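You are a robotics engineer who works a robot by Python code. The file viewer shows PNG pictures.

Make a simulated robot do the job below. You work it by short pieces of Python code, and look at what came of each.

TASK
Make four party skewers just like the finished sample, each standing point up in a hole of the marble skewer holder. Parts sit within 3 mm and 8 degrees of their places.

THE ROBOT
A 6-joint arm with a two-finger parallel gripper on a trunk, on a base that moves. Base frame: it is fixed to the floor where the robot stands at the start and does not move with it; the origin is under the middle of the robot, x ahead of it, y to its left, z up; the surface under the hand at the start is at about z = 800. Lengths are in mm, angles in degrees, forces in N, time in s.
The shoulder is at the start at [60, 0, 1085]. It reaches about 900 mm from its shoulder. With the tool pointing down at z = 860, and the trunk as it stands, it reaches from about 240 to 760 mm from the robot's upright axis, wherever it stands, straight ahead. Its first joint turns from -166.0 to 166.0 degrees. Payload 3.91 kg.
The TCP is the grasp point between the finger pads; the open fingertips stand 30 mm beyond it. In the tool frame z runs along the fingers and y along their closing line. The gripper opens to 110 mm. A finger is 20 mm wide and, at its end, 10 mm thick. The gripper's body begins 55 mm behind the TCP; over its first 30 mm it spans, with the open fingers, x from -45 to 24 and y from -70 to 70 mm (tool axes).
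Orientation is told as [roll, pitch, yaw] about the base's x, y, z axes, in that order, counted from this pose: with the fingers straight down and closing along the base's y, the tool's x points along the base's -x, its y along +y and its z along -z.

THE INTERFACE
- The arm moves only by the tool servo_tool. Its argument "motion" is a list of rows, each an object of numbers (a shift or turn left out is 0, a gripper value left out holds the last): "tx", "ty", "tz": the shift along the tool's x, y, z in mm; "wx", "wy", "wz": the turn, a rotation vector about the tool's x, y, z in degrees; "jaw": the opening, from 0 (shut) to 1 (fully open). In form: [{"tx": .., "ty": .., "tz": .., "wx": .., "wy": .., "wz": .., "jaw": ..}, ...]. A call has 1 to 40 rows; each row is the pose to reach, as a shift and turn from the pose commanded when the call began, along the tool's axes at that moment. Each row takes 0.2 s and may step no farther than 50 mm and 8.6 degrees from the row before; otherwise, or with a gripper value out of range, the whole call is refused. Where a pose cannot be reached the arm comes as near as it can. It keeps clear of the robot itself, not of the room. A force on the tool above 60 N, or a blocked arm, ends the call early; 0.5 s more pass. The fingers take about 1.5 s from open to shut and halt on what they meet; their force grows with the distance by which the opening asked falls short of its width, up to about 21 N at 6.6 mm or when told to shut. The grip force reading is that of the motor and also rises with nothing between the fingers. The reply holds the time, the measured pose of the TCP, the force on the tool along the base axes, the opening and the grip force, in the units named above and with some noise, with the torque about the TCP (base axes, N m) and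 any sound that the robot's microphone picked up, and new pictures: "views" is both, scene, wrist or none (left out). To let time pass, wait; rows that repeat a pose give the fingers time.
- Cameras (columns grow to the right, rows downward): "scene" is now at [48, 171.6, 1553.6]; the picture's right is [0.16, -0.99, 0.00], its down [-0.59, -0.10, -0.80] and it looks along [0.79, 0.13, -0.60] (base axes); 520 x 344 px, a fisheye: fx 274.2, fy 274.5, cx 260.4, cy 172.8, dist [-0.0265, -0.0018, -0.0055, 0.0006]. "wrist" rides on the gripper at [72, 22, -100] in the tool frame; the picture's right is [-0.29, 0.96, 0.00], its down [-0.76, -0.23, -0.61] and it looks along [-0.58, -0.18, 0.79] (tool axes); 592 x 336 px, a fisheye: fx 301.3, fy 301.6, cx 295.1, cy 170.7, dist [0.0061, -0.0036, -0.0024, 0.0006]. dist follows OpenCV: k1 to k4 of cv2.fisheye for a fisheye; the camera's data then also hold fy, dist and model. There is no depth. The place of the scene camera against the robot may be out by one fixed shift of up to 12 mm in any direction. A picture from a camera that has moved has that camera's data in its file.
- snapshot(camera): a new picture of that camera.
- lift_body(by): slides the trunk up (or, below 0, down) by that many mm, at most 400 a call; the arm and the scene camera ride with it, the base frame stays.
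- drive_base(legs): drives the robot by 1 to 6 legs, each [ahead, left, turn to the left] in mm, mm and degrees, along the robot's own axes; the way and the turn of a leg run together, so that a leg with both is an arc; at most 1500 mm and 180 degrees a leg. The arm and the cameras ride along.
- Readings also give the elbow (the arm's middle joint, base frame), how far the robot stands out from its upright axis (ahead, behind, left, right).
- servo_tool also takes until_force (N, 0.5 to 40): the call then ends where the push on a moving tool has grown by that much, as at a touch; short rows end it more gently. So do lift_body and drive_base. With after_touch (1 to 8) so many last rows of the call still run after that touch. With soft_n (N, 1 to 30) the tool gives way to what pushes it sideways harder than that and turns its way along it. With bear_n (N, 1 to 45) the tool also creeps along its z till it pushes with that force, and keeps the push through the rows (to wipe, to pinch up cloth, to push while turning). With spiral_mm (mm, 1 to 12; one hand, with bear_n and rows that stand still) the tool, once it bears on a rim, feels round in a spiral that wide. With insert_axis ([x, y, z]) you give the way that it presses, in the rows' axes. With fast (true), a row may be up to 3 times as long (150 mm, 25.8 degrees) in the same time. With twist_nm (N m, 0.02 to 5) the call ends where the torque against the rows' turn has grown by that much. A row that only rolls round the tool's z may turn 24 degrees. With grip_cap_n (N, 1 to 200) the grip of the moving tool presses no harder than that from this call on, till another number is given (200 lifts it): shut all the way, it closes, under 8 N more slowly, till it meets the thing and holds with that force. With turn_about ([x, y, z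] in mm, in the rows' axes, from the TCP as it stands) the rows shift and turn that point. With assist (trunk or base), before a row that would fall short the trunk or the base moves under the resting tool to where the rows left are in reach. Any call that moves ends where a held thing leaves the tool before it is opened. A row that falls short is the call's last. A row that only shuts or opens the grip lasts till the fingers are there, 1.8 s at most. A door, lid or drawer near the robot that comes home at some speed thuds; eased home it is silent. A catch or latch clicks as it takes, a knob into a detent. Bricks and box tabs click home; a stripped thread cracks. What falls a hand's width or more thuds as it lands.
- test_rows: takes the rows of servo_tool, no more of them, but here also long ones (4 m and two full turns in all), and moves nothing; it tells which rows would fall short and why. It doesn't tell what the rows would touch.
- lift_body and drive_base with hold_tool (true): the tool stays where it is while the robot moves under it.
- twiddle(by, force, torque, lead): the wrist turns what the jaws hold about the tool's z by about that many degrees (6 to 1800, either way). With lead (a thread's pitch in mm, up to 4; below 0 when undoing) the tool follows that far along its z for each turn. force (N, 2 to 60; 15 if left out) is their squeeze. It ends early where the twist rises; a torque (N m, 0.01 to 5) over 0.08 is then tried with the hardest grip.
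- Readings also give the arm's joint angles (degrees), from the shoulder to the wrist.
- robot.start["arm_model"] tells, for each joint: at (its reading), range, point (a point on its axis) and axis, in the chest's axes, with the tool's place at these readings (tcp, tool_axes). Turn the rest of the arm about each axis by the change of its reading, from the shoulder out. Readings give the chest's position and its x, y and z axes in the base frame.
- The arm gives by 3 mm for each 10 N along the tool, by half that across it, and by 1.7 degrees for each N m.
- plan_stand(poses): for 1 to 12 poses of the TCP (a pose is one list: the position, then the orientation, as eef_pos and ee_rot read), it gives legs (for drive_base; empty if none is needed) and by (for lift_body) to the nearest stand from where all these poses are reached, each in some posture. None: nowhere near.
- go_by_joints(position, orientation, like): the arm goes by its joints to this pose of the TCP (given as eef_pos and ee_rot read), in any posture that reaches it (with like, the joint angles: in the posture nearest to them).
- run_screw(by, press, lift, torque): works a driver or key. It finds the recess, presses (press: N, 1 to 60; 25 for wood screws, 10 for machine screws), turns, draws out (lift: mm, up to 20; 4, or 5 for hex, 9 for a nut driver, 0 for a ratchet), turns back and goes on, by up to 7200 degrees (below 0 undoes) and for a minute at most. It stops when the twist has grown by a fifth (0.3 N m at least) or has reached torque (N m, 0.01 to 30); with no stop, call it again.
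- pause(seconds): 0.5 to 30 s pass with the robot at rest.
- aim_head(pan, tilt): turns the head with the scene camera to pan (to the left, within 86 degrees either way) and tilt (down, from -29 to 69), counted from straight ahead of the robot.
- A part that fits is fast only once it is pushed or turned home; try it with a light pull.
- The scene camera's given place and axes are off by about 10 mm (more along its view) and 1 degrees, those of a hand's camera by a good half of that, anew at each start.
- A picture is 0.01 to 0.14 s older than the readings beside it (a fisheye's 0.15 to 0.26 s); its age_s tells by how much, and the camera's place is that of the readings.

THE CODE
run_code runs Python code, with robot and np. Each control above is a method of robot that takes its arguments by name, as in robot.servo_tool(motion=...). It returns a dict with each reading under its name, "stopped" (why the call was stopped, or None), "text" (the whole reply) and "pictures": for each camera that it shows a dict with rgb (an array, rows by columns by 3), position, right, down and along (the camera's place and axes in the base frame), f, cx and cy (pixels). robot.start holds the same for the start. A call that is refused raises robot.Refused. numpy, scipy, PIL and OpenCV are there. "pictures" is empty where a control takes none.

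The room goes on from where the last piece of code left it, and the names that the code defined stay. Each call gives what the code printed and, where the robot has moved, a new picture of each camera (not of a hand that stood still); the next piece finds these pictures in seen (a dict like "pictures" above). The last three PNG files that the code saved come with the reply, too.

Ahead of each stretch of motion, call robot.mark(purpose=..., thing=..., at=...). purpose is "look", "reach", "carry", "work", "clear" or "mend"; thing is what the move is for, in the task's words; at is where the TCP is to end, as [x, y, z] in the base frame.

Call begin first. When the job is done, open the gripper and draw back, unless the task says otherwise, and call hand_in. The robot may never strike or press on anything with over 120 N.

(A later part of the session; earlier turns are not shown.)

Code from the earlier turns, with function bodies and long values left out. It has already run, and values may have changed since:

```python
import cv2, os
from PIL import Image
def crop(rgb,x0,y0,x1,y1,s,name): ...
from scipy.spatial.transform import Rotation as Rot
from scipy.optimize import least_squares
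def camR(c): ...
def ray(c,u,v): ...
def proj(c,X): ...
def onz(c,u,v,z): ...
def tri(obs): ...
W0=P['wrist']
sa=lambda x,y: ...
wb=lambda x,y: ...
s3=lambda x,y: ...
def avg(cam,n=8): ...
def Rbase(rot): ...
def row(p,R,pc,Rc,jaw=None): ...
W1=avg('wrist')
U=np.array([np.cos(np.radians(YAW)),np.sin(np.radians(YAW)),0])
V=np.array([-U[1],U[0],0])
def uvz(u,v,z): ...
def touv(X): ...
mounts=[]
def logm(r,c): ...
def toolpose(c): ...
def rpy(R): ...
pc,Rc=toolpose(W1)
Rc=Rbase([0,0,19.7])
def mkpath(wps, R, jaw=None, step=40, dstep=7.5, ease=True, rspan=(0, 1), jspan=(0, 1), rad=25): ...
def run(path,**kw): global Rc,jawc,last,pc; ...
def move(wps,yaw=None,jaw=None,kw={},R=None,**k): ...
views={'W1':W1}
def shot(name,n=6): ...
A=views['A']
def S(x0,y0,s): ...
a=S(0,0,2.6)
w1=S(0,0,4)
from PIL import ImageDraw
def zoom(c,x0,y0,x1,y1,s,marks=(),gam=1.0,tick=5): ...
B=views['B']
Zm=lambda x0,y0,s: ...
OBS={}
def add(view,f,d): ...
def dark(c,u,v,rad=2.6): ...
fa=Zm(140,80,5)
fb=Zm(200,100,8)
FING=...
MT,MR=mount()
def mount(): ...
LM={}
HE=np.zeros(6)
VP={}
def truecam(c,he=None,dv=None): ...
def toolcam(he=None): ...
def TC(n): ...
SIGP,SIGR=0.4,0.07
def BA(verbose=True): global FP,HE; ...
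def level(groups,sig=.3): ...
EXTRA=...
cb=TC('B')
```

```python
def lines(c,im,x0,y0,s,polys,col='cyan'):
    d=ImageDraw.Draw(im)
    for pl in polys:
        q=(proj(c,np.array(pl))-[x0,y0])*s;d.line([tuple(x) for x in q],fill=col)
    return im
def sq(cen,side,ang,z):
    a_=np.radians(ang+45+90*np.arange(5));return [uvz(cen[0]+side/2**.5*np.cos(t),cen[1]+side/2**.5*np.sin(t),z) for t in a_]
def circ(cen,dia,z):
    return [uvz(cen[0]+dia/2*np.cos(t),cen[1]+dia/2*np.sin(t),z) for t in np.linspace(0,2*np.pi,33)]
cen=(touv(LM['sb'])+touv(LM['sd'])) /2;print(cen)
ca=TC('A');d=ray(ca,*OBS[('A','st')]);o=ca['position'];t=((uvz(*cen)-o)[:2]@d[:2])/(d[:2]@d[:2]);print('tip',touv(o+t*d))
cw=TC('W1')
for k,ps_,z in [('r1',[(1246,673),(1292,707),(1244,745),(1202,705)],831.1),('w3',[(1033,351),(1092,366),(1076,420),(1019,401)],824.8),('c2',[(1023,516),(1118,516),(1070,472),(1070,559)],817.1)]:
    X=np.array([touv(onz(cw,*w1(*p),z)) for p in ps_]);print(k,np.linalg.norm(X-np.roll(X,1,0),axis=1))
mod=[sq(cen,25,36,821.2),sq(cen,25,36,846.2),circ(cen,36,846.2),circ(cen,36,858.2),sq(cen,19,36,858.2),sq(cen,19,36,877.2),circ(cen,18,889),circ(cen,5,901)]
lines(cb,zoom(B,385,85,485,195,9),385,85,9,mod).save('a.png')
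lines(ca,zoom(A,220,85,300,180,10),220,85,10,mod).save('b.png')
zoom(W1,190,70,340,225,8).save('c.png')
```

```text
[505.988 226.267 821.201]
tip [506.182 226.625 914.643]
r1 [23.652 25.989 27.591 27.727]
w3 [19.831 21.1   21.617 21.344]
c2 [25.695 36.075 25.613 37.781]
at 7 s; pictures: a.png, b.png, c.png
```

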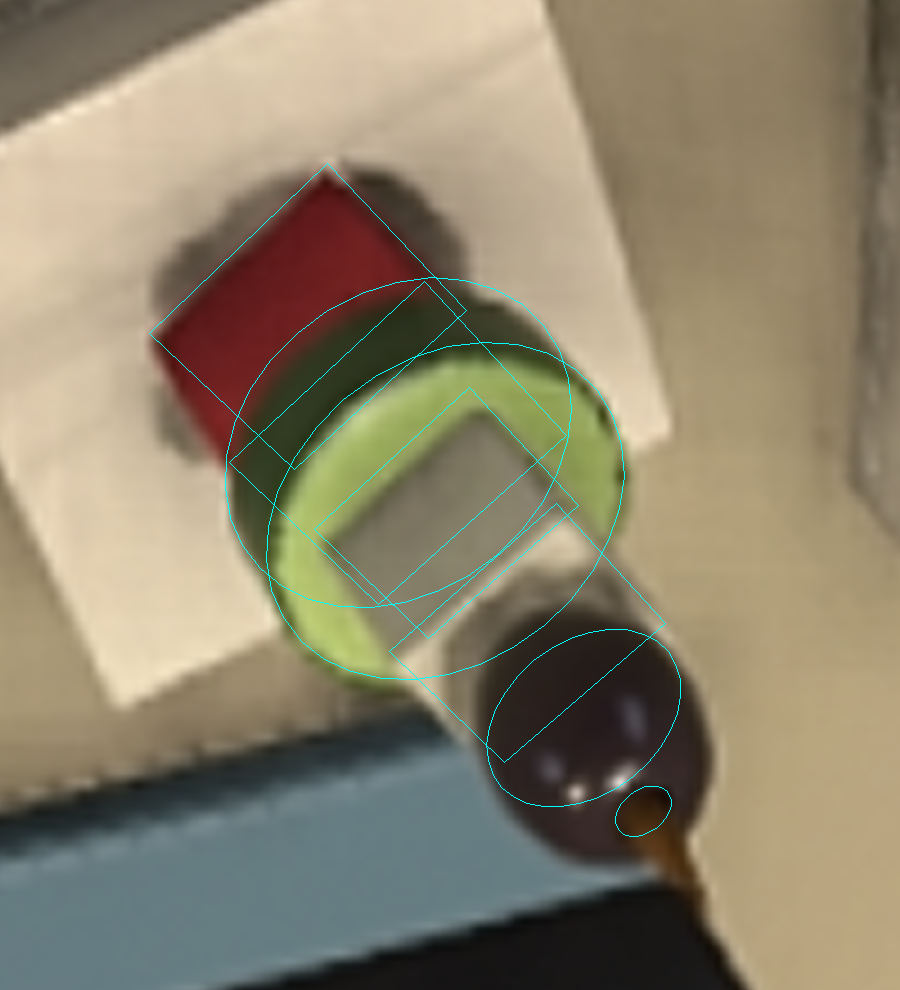

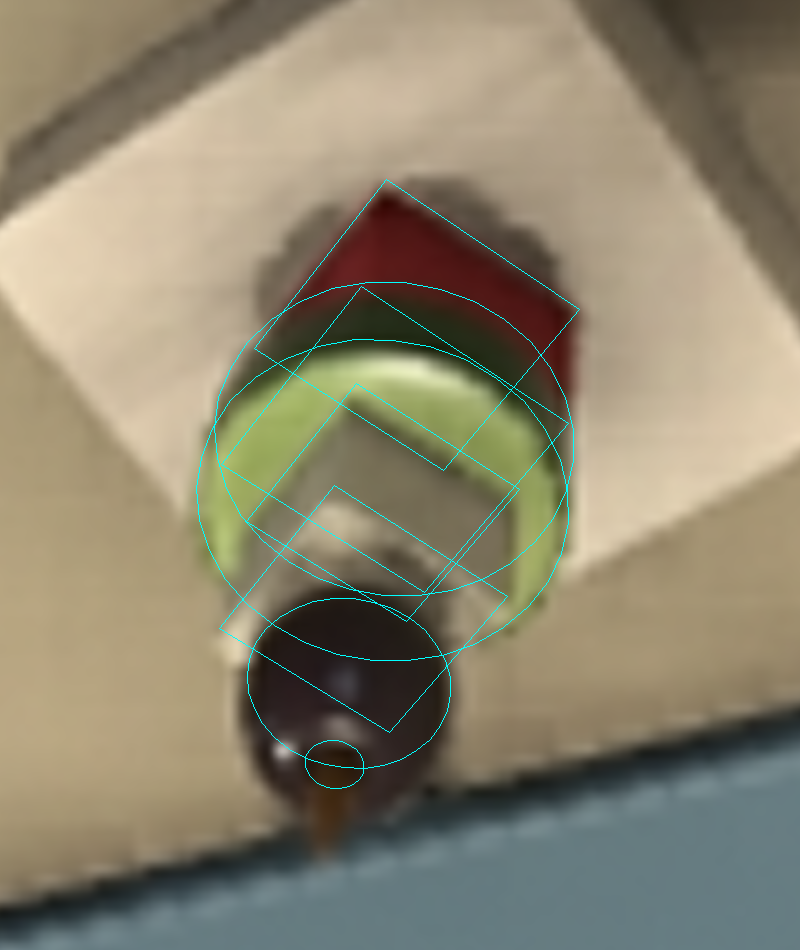

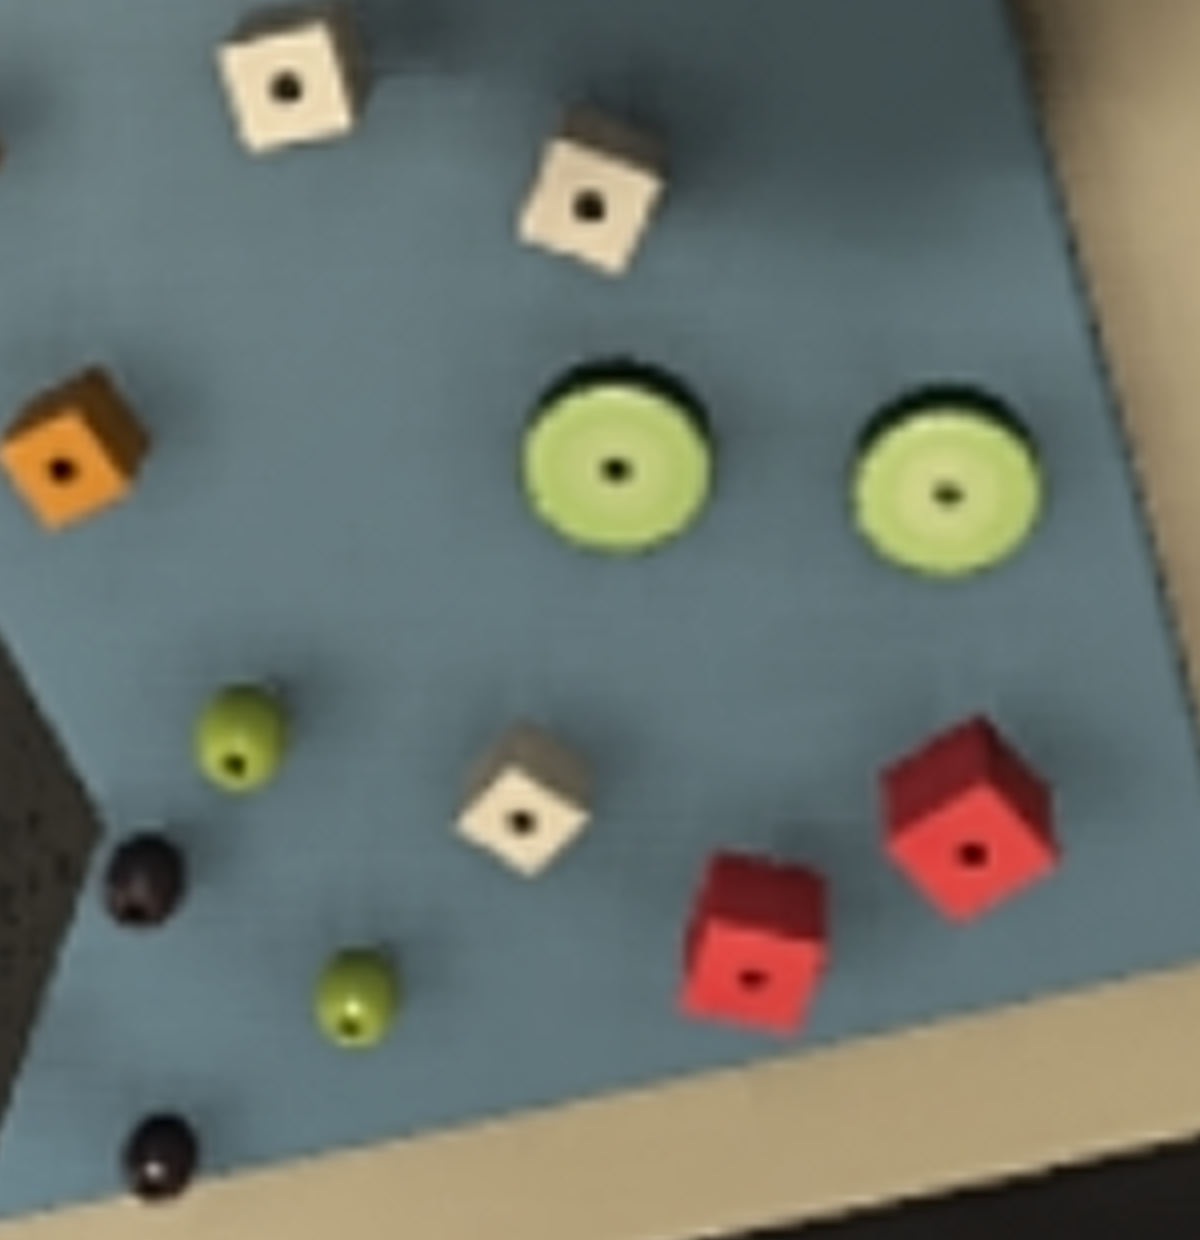

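```python
pc=pc+uvz(-.3,-2.0,-.3)
tgt=uvz(497.4,6.4,955)
robot.mark(purpose='reach',thing='first skewer',at=[float(x) for x in uvz(497.4,6.4,893)])
r=move([uvz(478,45,962),tgt],yaw=0,jaw=18)
c=shot('C');cc=TC('C')
zoom(c,130,20,400,240,5,marks=[proj(cc,LM[k]) for k in LM]).save('a.png')
```

```text
t 8.2 n 5 cmd [497.4   6.4 955. ] err [ 0.43 -1.53  0.22] rot [-0.1   0.25 19.57] F [-0.8, -0.2, 0.7] w 17.6 g 0.1
at 8 s; pictures: scene, wrist, a.png
```

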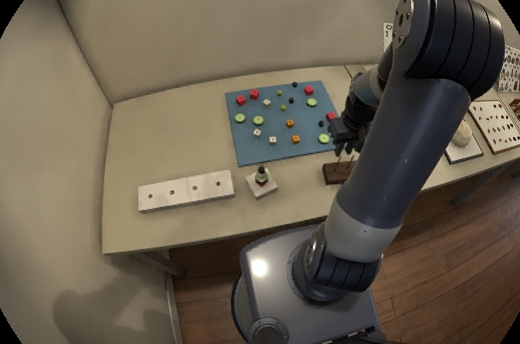

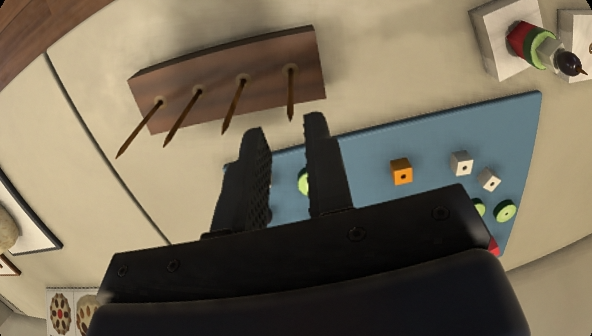

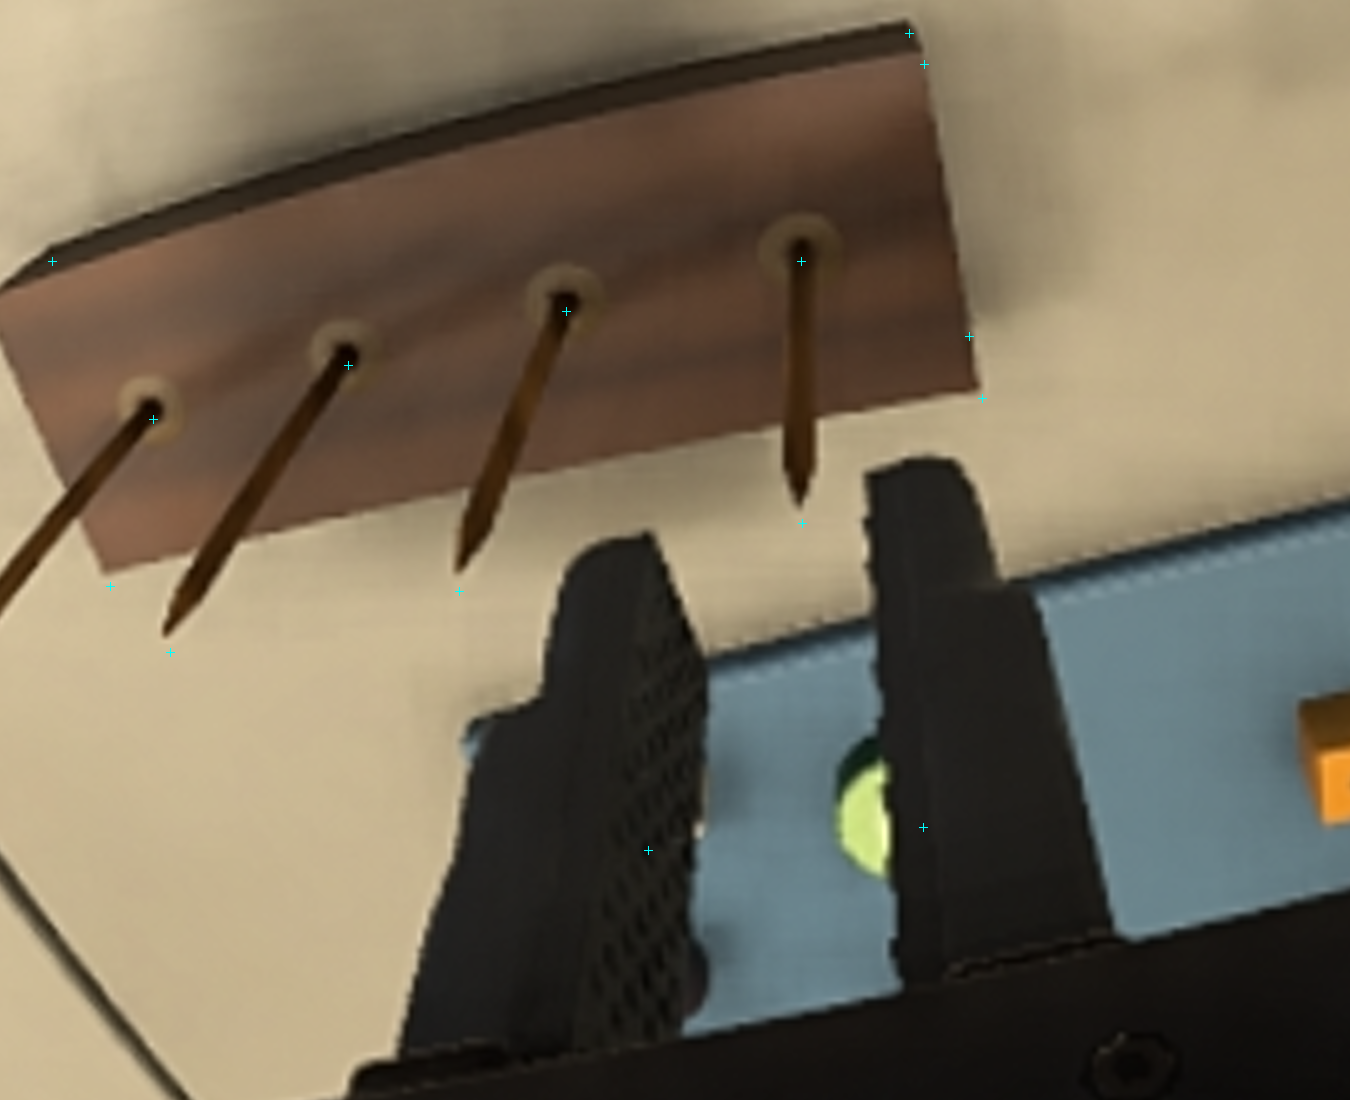

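```python
c2=avg('wrist');C=views['C']
print(C['age_s'],c2['age_s'],C['position'],c2['position'])
d=np.abs(c2['rgb'].astype(float)-C['rgb']).mean(2);print(d.mean(),d.max())
d2=np.abs(last['pictures']['wrist']['rgb'].astype(float)-C['rgb']).mean(2);print(d2.mean(),d2.max())
im=np.concatenate([np.array(zoom(x,230,50,350,170,4,gam=.7)) for x in(B,last['pictures']['wrist'],c2)],1);Image.fromarray(im).save('a.png')
```

```text
0.198 0.198 [ 392.8  167.7 1055.5] [ 392.8  167.7 1055.5]
0.5885081510081509 2.6666666666666665
2.520727759009009 7.666666666666667
at 8 s; pictures: a.png
```

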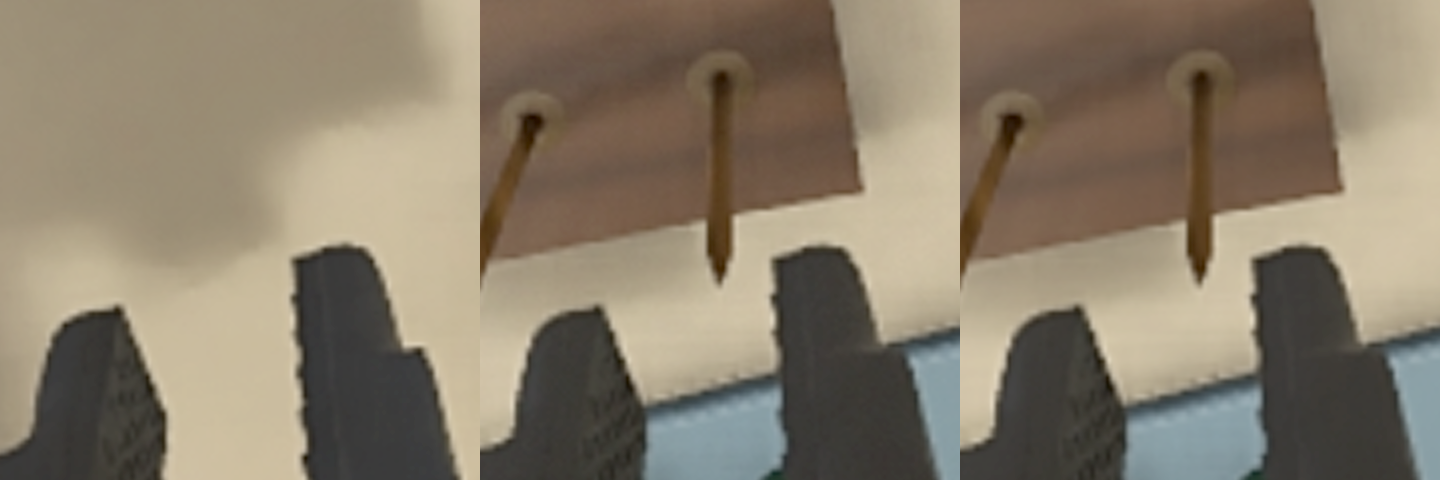

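```python
r=robot.pause(seconds=0.5);print(r['text'])
c2=shot('C2');print(c2['position'],C['position'],touv(toolpose(c2)[0]),rpy(toolpose(c2)[1]),touv(np.array(r['eef_pos'])))
im=np.concatenate([np.array(zoom(x,230,50,350,170,5,gam=.7)) for x in(C,c2)],1);Image.fromarray(im).save('a.png')
g=lambda c:c['rgb'].astype(np.float32).mean(2)
print(cv2.phaseCorrelate(g(C)[20:110,140:330],g(c2)[20:110,140:330]))
```

```text
time_s: 8.7
eef_pos: [466.9, 170.7, 956.3]
ee_rot: [-0.2, 0.1, 19.6]
ft_force: [-0.4, 0.8, 0.5]
mean force: [0.32, -0.21, 0.16]
ft_torque: [-0.03, 0.0, 0.04]
gripper_width: 17.6
grip_force: 0.0
joint angles: [26.2, 23.0, 0.0, 115.1, -0.4, 42.0, -25.9]
elbow: [265.0, 194.4, 1431.1]
trunk travel left (down, up): [-525.0, 65.0]
robot x, y, heading: [94.3, 188.5, 19.8]
stands out: [402.0, 296.0, 296.0, 296.0]
chest position: [96.4, 188.5, 1084.3]
chest axes: [[0.9415, 0.3369, -0.0004], [-0.3369, 0.9415, -0.0001], [0.0003, 0.0002, 1.0]]
head pan, tilt: [-12.0, 62.0]
[ 392.6  167.8 1055.5] [ 392.8  167.7 1055.5] [497.707   4.961 955.258] [-0.126  0.232 19.546] [497.1     5.054 956.3  ]
((0.074553536678863, -0.21301371719057727), 0.9774833615179415)
at 9 s; pictures: scene, wrist, a.png
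```

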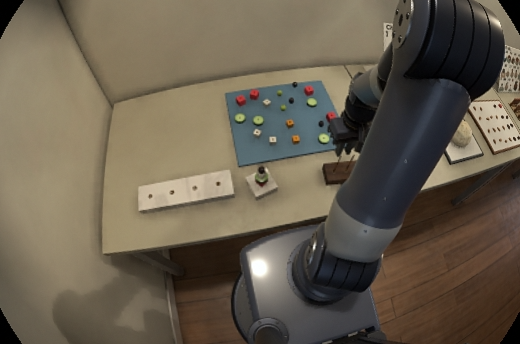

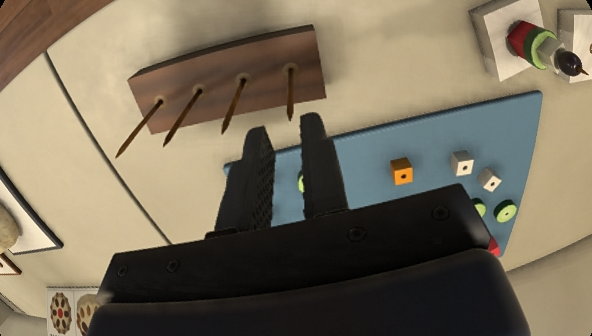

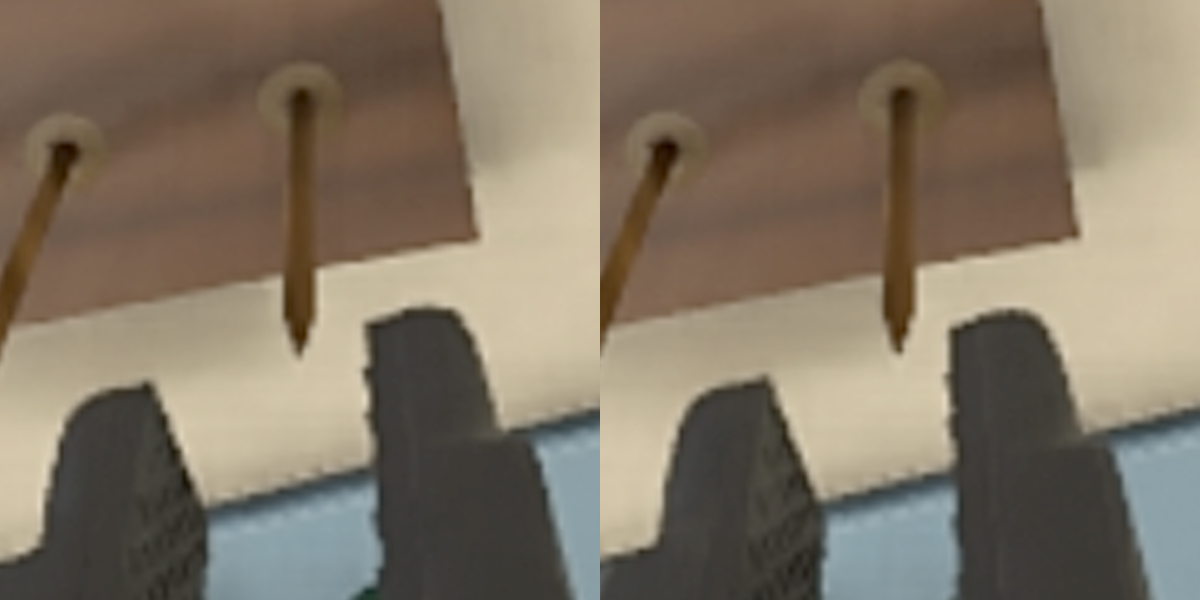

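```python
f_=Zm(130,20,5);sh=lambda x,y:np.array(f_(x,y))+[0.07,-0.2]
add('C2',sh,dict(h0=(801,249),h1=(565,301),h2=(347,355),h3=(151,409),t0=(799,508),t1=(457,576),t2=(163,639),bNL=(922,50),bFL=(980,390),bFR=(104,575),bNLb=(909,19),bNRb=(50,245)))
C2=views['C2'];cc=TC('C2')
for k in('o1','w2','w3','c2'): 
    if k!='c2':OBS[('C2',k)]=dark(C2,*(proj(cc,LM[k])+[0,-1.5]),rad=2.6)
f_=Zm(230-120,50,5)
FING+=[(1,-9,f_(768,375)),(-1,-9,f_(825,508)),(1,9,f_(948,327))]
BA()
for k in sorted(LM):print(k,touv(LM[k]).round(1),end='; ')
cc=TC('C2');print();print(touv(cc['tp']),rpy(cc['tR']))
for k in('h0','t0'):print(k,cc['tR'].T@(LM[k]-cc['tp']))
zoom(C2,380,0,592,240,5,marks=[proj(cc,LM[k]) for k in LM]).save('a.png')
```

```text
fing [[-0.4, -0.2], [-1.1, -1.4], [-0.1, 0.4], [0.1, -1.5], [0.8, -0.5], [0.6, 1.1], [-0.8, 0.1], [1.0, -0.2], [0.7, 1.7], [-1.4, 0.4]]
A [ 0.56  0.74  0.8  -0.02 -0.08  0.09] rms 0.17 {'sb': [0.3, -0.7]}
B [-1.51 -0.06 -0.96  0.07  0.11 -0.03] rms 0.13 {}
C2 [ 0.64  0.1   0.01  0.01 -0.05  0.06] rms 0.13 {}
W0 [ 2.95  0.31  0.16  0.02 -0.03  0.16] rms 0.07 {}
W1 [-0.29 -0.84  0.01 -0.07  0.05 -0.09] rms 0.10 {}
HE [ 4.31   3.409 -6.537 -0.559  0.002 -0.756] sd [0.507 0.33  0.576 0.089 0.185 0.123] FP [ 9.249 30.028]
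bFL [528.1  29.1 823.5]; bFLb [527.9  29.7 794.5]; bFR [ 514.3 -141.4  823.6]; bNL [468.8  34.2 823.5]; bNLb [468.5  33.9 793.9]; bNR [ 454.6 -135.8  823.5]; bNRb [ 454.2 -135.6  794.5]; c1 [623.   -4.5 817.2]; c2 [735.7 191.1 817.2]; c3 [758.6 249.9 817.2]; h0 [495.7   6.6 823.5]; h1 [492.6 -33.6 823.6]; h2 [489.3 -73.6 823.6]; h3 [ 486.1 -113.9  823.7]; m0 [524.8 350.  820.3]; m1 [524.2 420.3 820.2]; mFR [565.5 310.5 820.3]; o1 [633.3  89.3 824.9]; o2 [700.   91.3 824.6]; r1 [833.2 235.1 831.1]; r2 [852.9 182.3 831.1]; r4 [701.5 -57.7 831.1]; rA [488.7 228.9 822.3]; sa [463.2 249.9 821.2]; sb [481.8 183.6 821.5]; sd [529.5 268.9 821.1]; t0 [496.8   6.9 913.4]; t1 [493.8 -33.7 913.1]; t2 [490.4 -74.  913.1]; t3 [ 486.6 -113.1  914. ]; w1 [606.7 -59.7 824.9]; w2 [642.7 162.4 824.8]; w3 [680.3 205.6 824.8]; w4 [804.2 147.5 824.8]; wA [492.5 228.4 861.8]; 
[498.344   4.838 955.271] [-0.131  0.176 19.606]
h0 [  2.266   2.096 131.819]
t0 [ 1.385  2.192 41.859]
at 9 s; pictures: a.png
```

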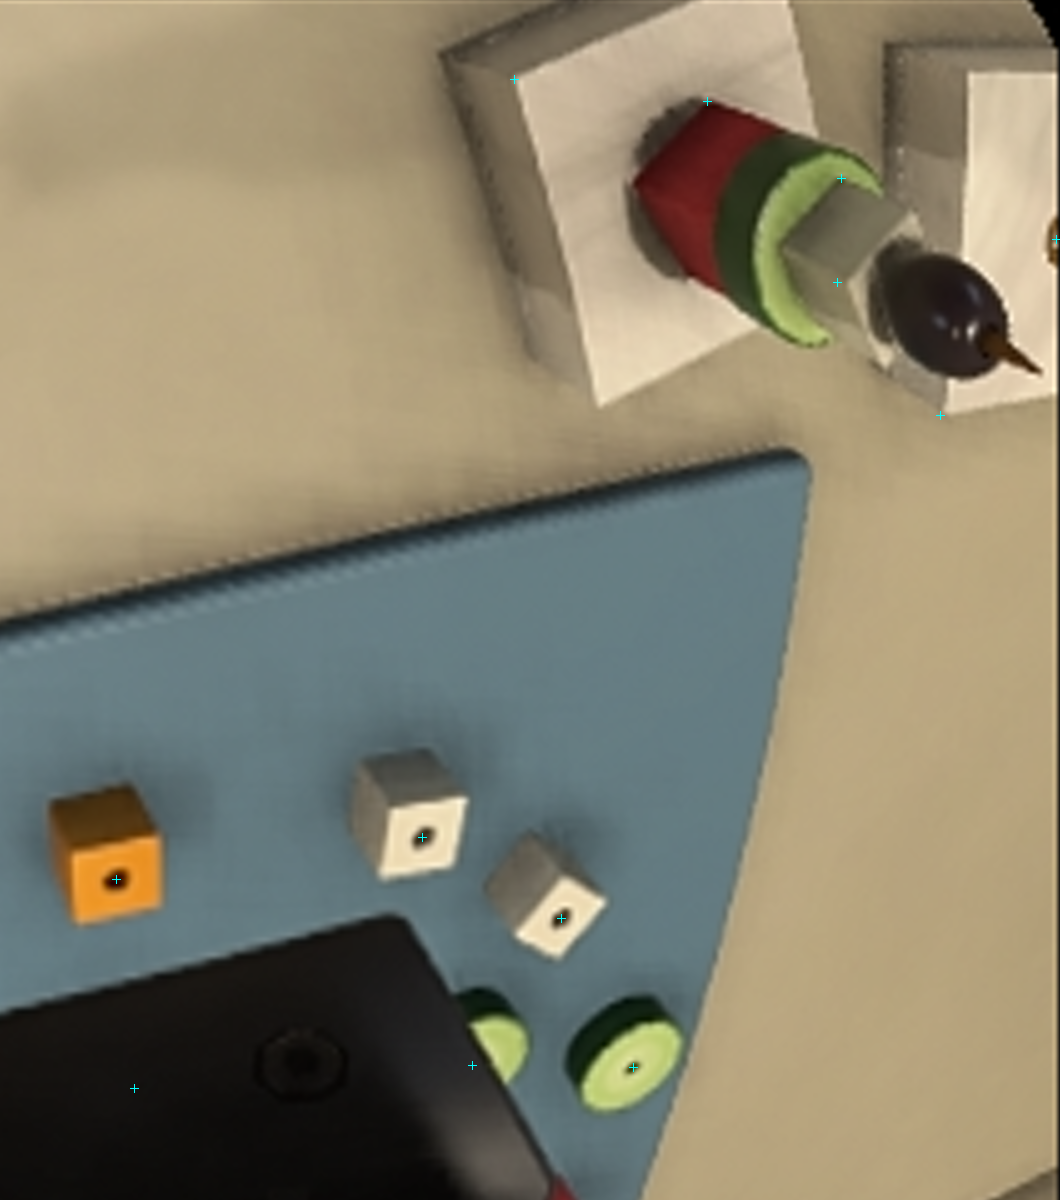

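```python
add('C2',Zm(380,0,5),dict(sb=(516,78),sc=(598,409),rA=(708,100),rB=(633,184),st=(1044,374),wA=(843,180),wB=(781,252),mFR=(943,416)))
OBS[('C2','c3')]=dark(C2,*proj(cc,LM['c3']),rad=2)
r=move([uvz(495.4,8.4,935),uvz(495.4,8.4,893)],step=25)
c=shot('D');cc=TC('D')
zoom(c,130,20,400,240,5,marks=[proj(cc,LM[k]) for k in LM]+[(*proj(toolcam(),[0,0,z]),'red') for z in(-20,0,30,69)],gam=.7).save('a.png')
```

```text
t 9.9 n 4 cmd [495.4   8.4 893. ] err [ 0.77 -0.55  1.62] rot [-0.18  0.2  19.45] F [0.5, -0.2, 0.5] w 17.6 g 0.0
at 10 s; pictures: scene, wrist, a.png
```

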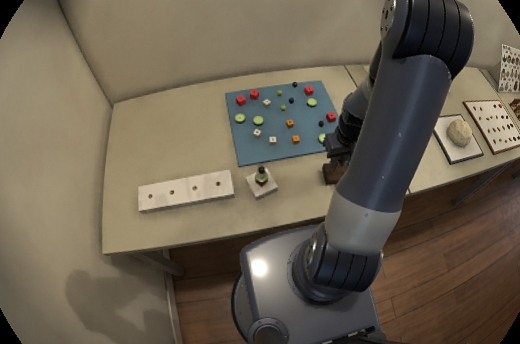

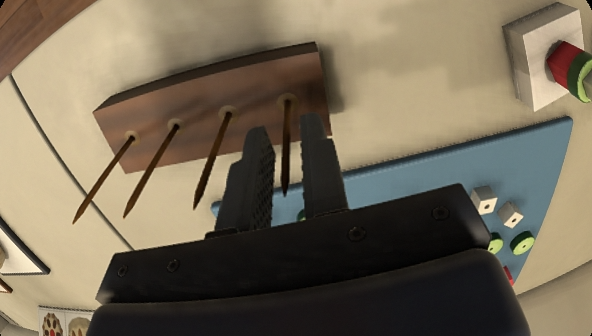

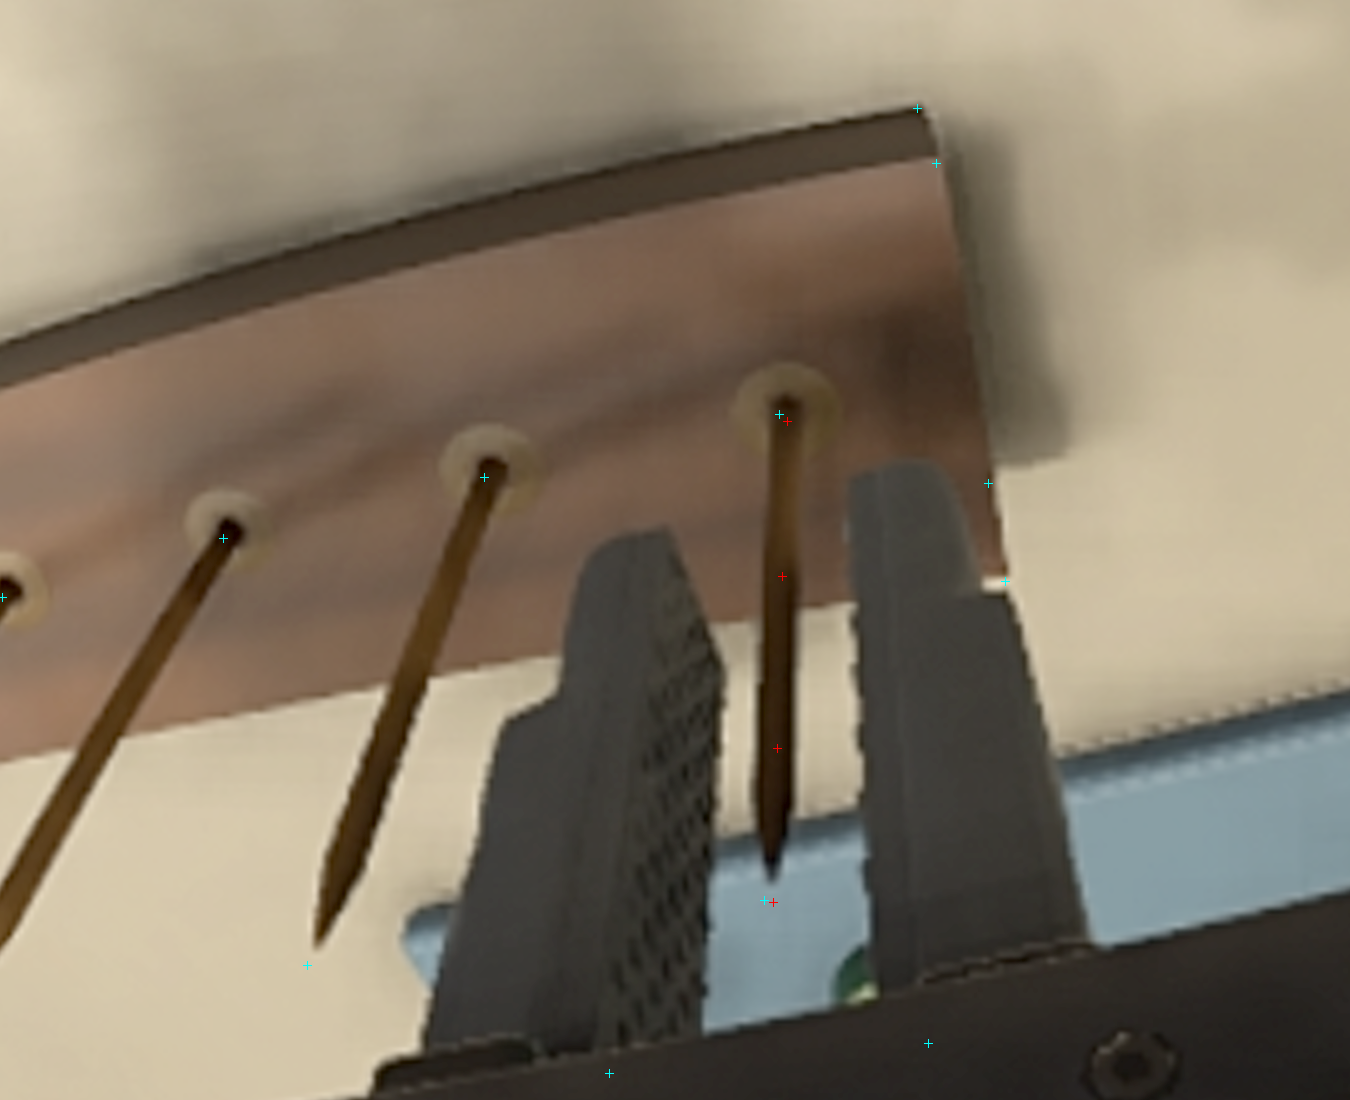

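```python
add('D',Zm(130,20,5),dict(h0=(786,411),h1=(490,471),h2=(229,532),t0=(771,884),t1=(315,951),bNL=(937,157),bFL=(1008,576),bNLb=(924,105)))
def grip(w,n=1,**kw):
    return run([(pc.copy(),Rc.copy(),w/110)]*n,**kw)
robot.mark(purpose='carry',thing='first skewer',at=[float(x) for x in uvz(524.8,350,891)])
r=grip(0,grip_cap_n=18);print(r['text'])
c=shot('D2')
r=move([pc+[0,0,12]],step=5);print(r['text'])
c=shot('D3')
im=np.concatenate([np.array(zoom(views[x],230,30,350,230,4,gam=.7)) for x in('D','D2','D3')],1);Image.fromarray(im).save('a.png')
```

```text
t 10.9 n 1 cmd [495.4   8.4 893. ] err [2.18 0.28 1.08] rot [-0.25  0.25 19.53] F [0.8, -0.7, 0.5] w 3.3 g 20.6 
time_s: 10.9
eef_pos: [464.4, 172.8, 894.7]
ee_rot: [-0.2, 0.2, 19.6]
ft_force: [0.8, -0.7, 0.5]
mean force: [0.05, 0.03, 0.24]
ft_torque: [0.03, -0.02, 0.03]
gripper_width: 3.3
grip_force: 20.6
joint angles: [25.9, 32.9, 0.0, 117.2, -0.6, 30.0, -25.3]
elbow: [321.8, 188.7, 1409.6]
joints allow a turn about the tool's z of: [200.0, -140.0]
trunk travel left (down, up): [-525.0, 65.0]
robot x, y, heading: [94.3, 188.5, 19.8]
stands out: [401.0, 296.0, 296.0, 296.0]
chest position: [96.5, 188.5, 1084.4]
chest axes: [[0.9415, 0.3369, -0.0005], [-0.3369, 0.9415, -0.0001], [0.0004, 0.0002, 1.0]]
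head pan, tilt: [-12.0, 62.0]
t 12.2 n 4 cmd [495.4   8.4 905. ] err [ 0.25  1.37 -0.58] rot [-0.17  0.27 19.5 ] F [-0.6, 0.4, 0.8] w 3.3 g 20.7 
time_s: 12.2
eef_pos: [462.7, 172.7, 906.8]
ee_rot: [-0.2, 0.2, 19.6]
ft_force: [-0.6, 0.4, 0.8]
ft_torque: [0.0, -0.02, -0.01]
gripper_width: 3.3
grip_force: 20.7
joint angles: [26.0, 30.8, 0.0, 117.3, -0.5, 32.1, -25.4]
elbow: [312.1, 187.3, 1412.2]
joints allow a turn about the tool's z of: [200.0, -140.0]
trunk travel left (down, up): [-525.0, 65.0]
robot x, y, heading: [94.3, 188.5, 19.8]
stands out: [400.0, 296.0, 296.0, 296.0]
chest position: [96.5, 188.5, 1084.3]
chest axes: [[0.9415, 0.3369, -0.0004], [-0.3369, 0.9415, -0.0001], [0.0004, 0.0002, 1.0]]
head pan, tilt: [-12.0, 62.0]
at 12 s; pictures: scene, wrist, a.png
```

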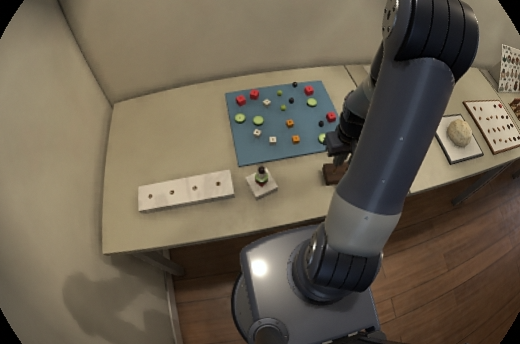

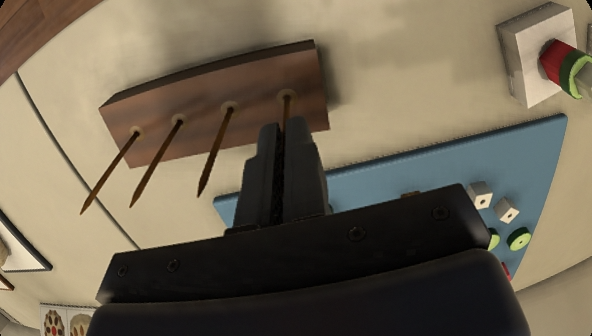

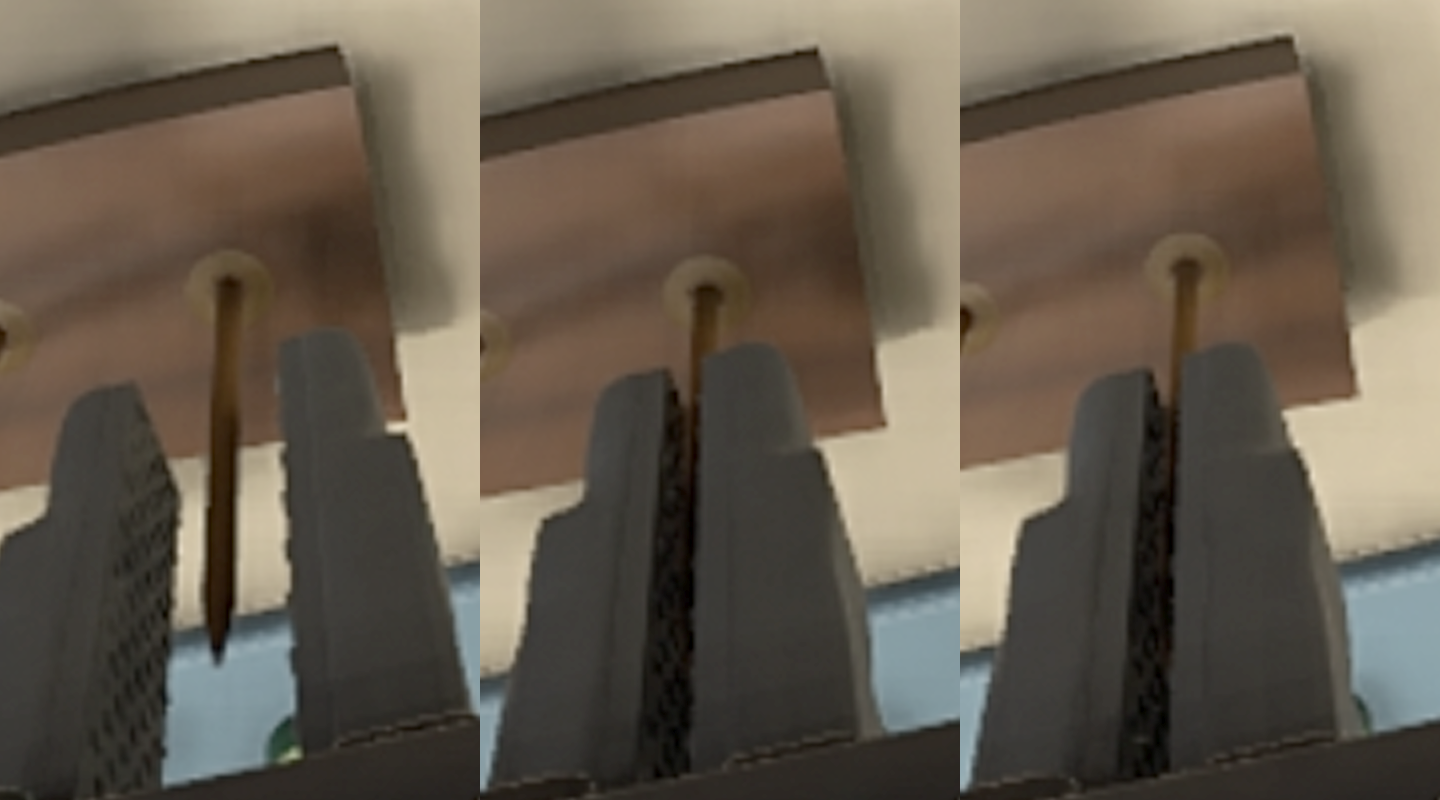

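```python
_mk=mkpath
def mkpath(wps,R,jaw=None,settle=True,**k):
    out=_mk(wps,R,jaw,**k)
    if settle and len(out)<39:
        p,Rr,j=out[-1];q=out[-2][0] if len(out)>1 else pc
        d=q-p;n=np.linalg.norm(d)
        out=out[:-1]+[(p+d/max(n,1e-6)*min(0.4,n/3),Rr,j),(p,Rr,j)]
    return out
ca=TC('A')
for k in('m2','m3'):LM[k]=onz(ca,*OBS[('A',k)],820.3);print(touv(LM[k]))
m3=touv(LM['m3'])
robot.mark(purpose='carry',thing='first skewer',at=[float(x) for x in uvz(m3[0],m3[1],891)])
r=move([uvz(495.4,8.4,960),uvz(570,150,965),uvz(570,330,960),uvz(m3[0],m3[1],950),uvz(m3[0],m3[1],932)],rad=22,step=42)
c=shot('E');cc=TC('E')
zoom(c,130,20,400,240,5,marks=[proj(cc,LM[k]) for k in LM]+[(*proj(toolcam(),[0,0,z]),'red') for z in(80,90,100,112)],gam=1).save('a.png')
```

```text
[523.589 490.96  820.3  ]
[522.912 561.182 820.3  ]
t 17.3 n 21 cmd [522.9 561.2 932. ] err [-0.23  0.09  0.34] rot [-0.15  0.09 19.55] F [0.7, -0.8, -0.2] w 3.0 g 21.4
at 17 s; pictures: scene, wrist, a.png
```

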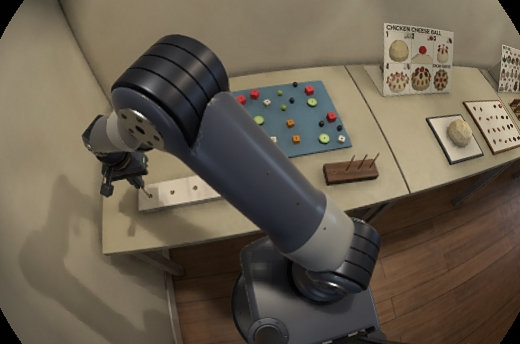

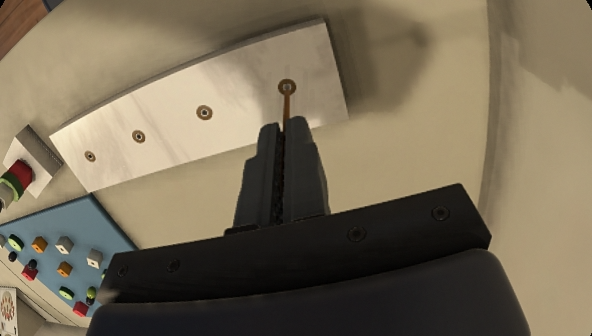

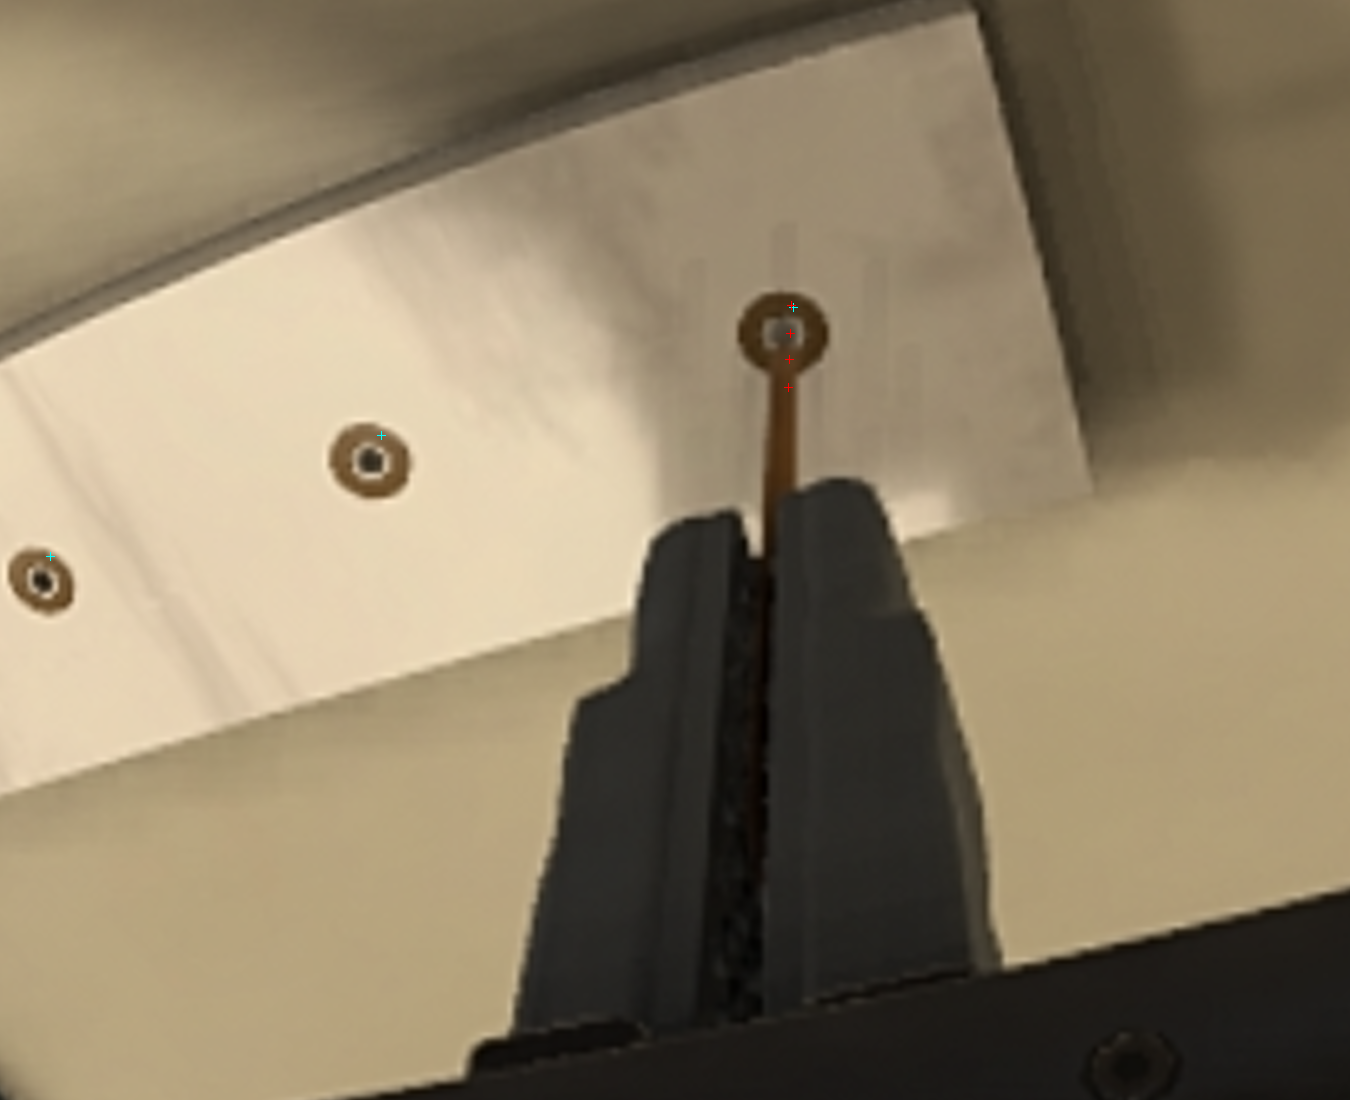

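```python
from scipy.ndimage import map_coordinates
def samp(c,X,img=None):
    q=proj(c,X);im=c['rgb'].astype(float) if img is None else img
    if im.ndim==2: return map_coordinates(im,[q[...,1],q[...,0]],order=3,mode='nearest')
    return np.stack([map_coordinates(im[...,k],[q[...,1],q[...,0]],order=3,mode='nearest') for k in range(3)],-1)
def fitcirc(c,X0,r0,img,sign,dr=2.,skip=None,it=3,fixr=False,n=48):
    X=np.array(X0,float);th=np.linspace(0,2*np.pi,n,endpoint=False)
    if skip is not None: th=th[np.abs((np.degrees(th)-skip[0]+180)%360-180)>skip[1]]
    D=np.cos(th)[:,None]*U+np.sin(th)[:,None]*V;r=r0
    for i in range(it):
        rr=np.linspace(r0-dr,r0+dr,41);Pn=X+D[:,None,:]*rr[None,:,None]
        g=np.gradient(samp(c,Pn,img),axis=1)*sign;g=np.clip(g,0,None)
        j=g.argmax(1);w=np.clip(g-0.5*g.max(1,keepdims=True),0,None)*(np.abs(np.arange(41)-j[:,None])<10)
        re=(w*rr).sum(1)/(w.sum(1)+1e-9);st=g.max(1);ok=st>0.25*np.median(st)
        E=(D*re[:,None])[ok]
        s=least_squares(lambda p:np.hypot(E[:,0]-p[0],E[:,1]-p[1])-(r0 if fixr else p[2]),[0,0,r],loss='cauchy',f_scale=.15)
        X[:2]+=s.x[:2];r=s.x[2]
    return X,r,np.median(np.abs(s.fun))
def ring(vn,k,uv=None,skip=None):
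    c=TC(vn);X0=LM[k] if uv is None else onz(c,*uv,LM[k][2])
    X,r,e=fitcirc(c,X0,6.5,c['rgb'][...,2].astype(float),1,skip=skip)
    OBS[(vn,k)]=proj(c,X);return touv(X).round(2),round(r,2),round(e,2)
f_=Zm(130,20,5)
for k,uv,sk in[('m3',f_(783,333),(-15,35)),('m2',f_(370,461),None),('m1',f_(42,581),None),('m0',(90,156),None)]: print(k,ring('E',k,uv,sk))
for k in('m0','m1','m2','m3'):print('A',k,ring('A',k))
for k in('m0','m1'):print('B',k,ring('B',k))
E=views['E']
zoom(E,0,110,130,320,5,marks=[proj(TC('E'),LM[k]) for k in LM]).save('a.png')
im=np.concatenate([np.array(zoom(views[x],262,65,312,135,9,gam=.8)) for x in('D2','D3','E')],1);Image.fromarray(im).save('b.png')
zoom(A,320,25,570,155,5).save('c.png')
```

```text
m3 (array([526.66, 558.39, 820.3 ]), np.float64(6.98), np.float64(0.08))
m2 (array([527.23, 486.95, 820.3 ]), np.float64(6.99), np.float64(0.09))
m1 (array([527.95, 415.43, 820.23]), np.float64(6.89), np.float64(0.13))
m0 (array([528.55, 344.14, 820.26]), np.float64(6.94), np.float64(0.18))
A m0 (array([524.97, 350.04, 820.26]), np.float64(6.87), np.float64(0.12))
A m1 (array([524.37, 420.38, 820.23]), np.float64(6.79), np.float64(0.07))
A m2 (array([523.59, 490.92, 820.3 ]), np.float64(6.77), np.float64(0.13))
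A m3 (array([523.  , 561.25, 820.3 ]), np.float64(6.8), np.float64(0.1))
B m0 (array([525.08, 350.18, 820.26]), np.float64(6.81), np.float64(0.12))
B m1 (array([524.4 , 420.39, 820.23]), np.float64(6.8), np.float64(0.15))
at 17 s; pictures: a.png, b.png, c.png
```

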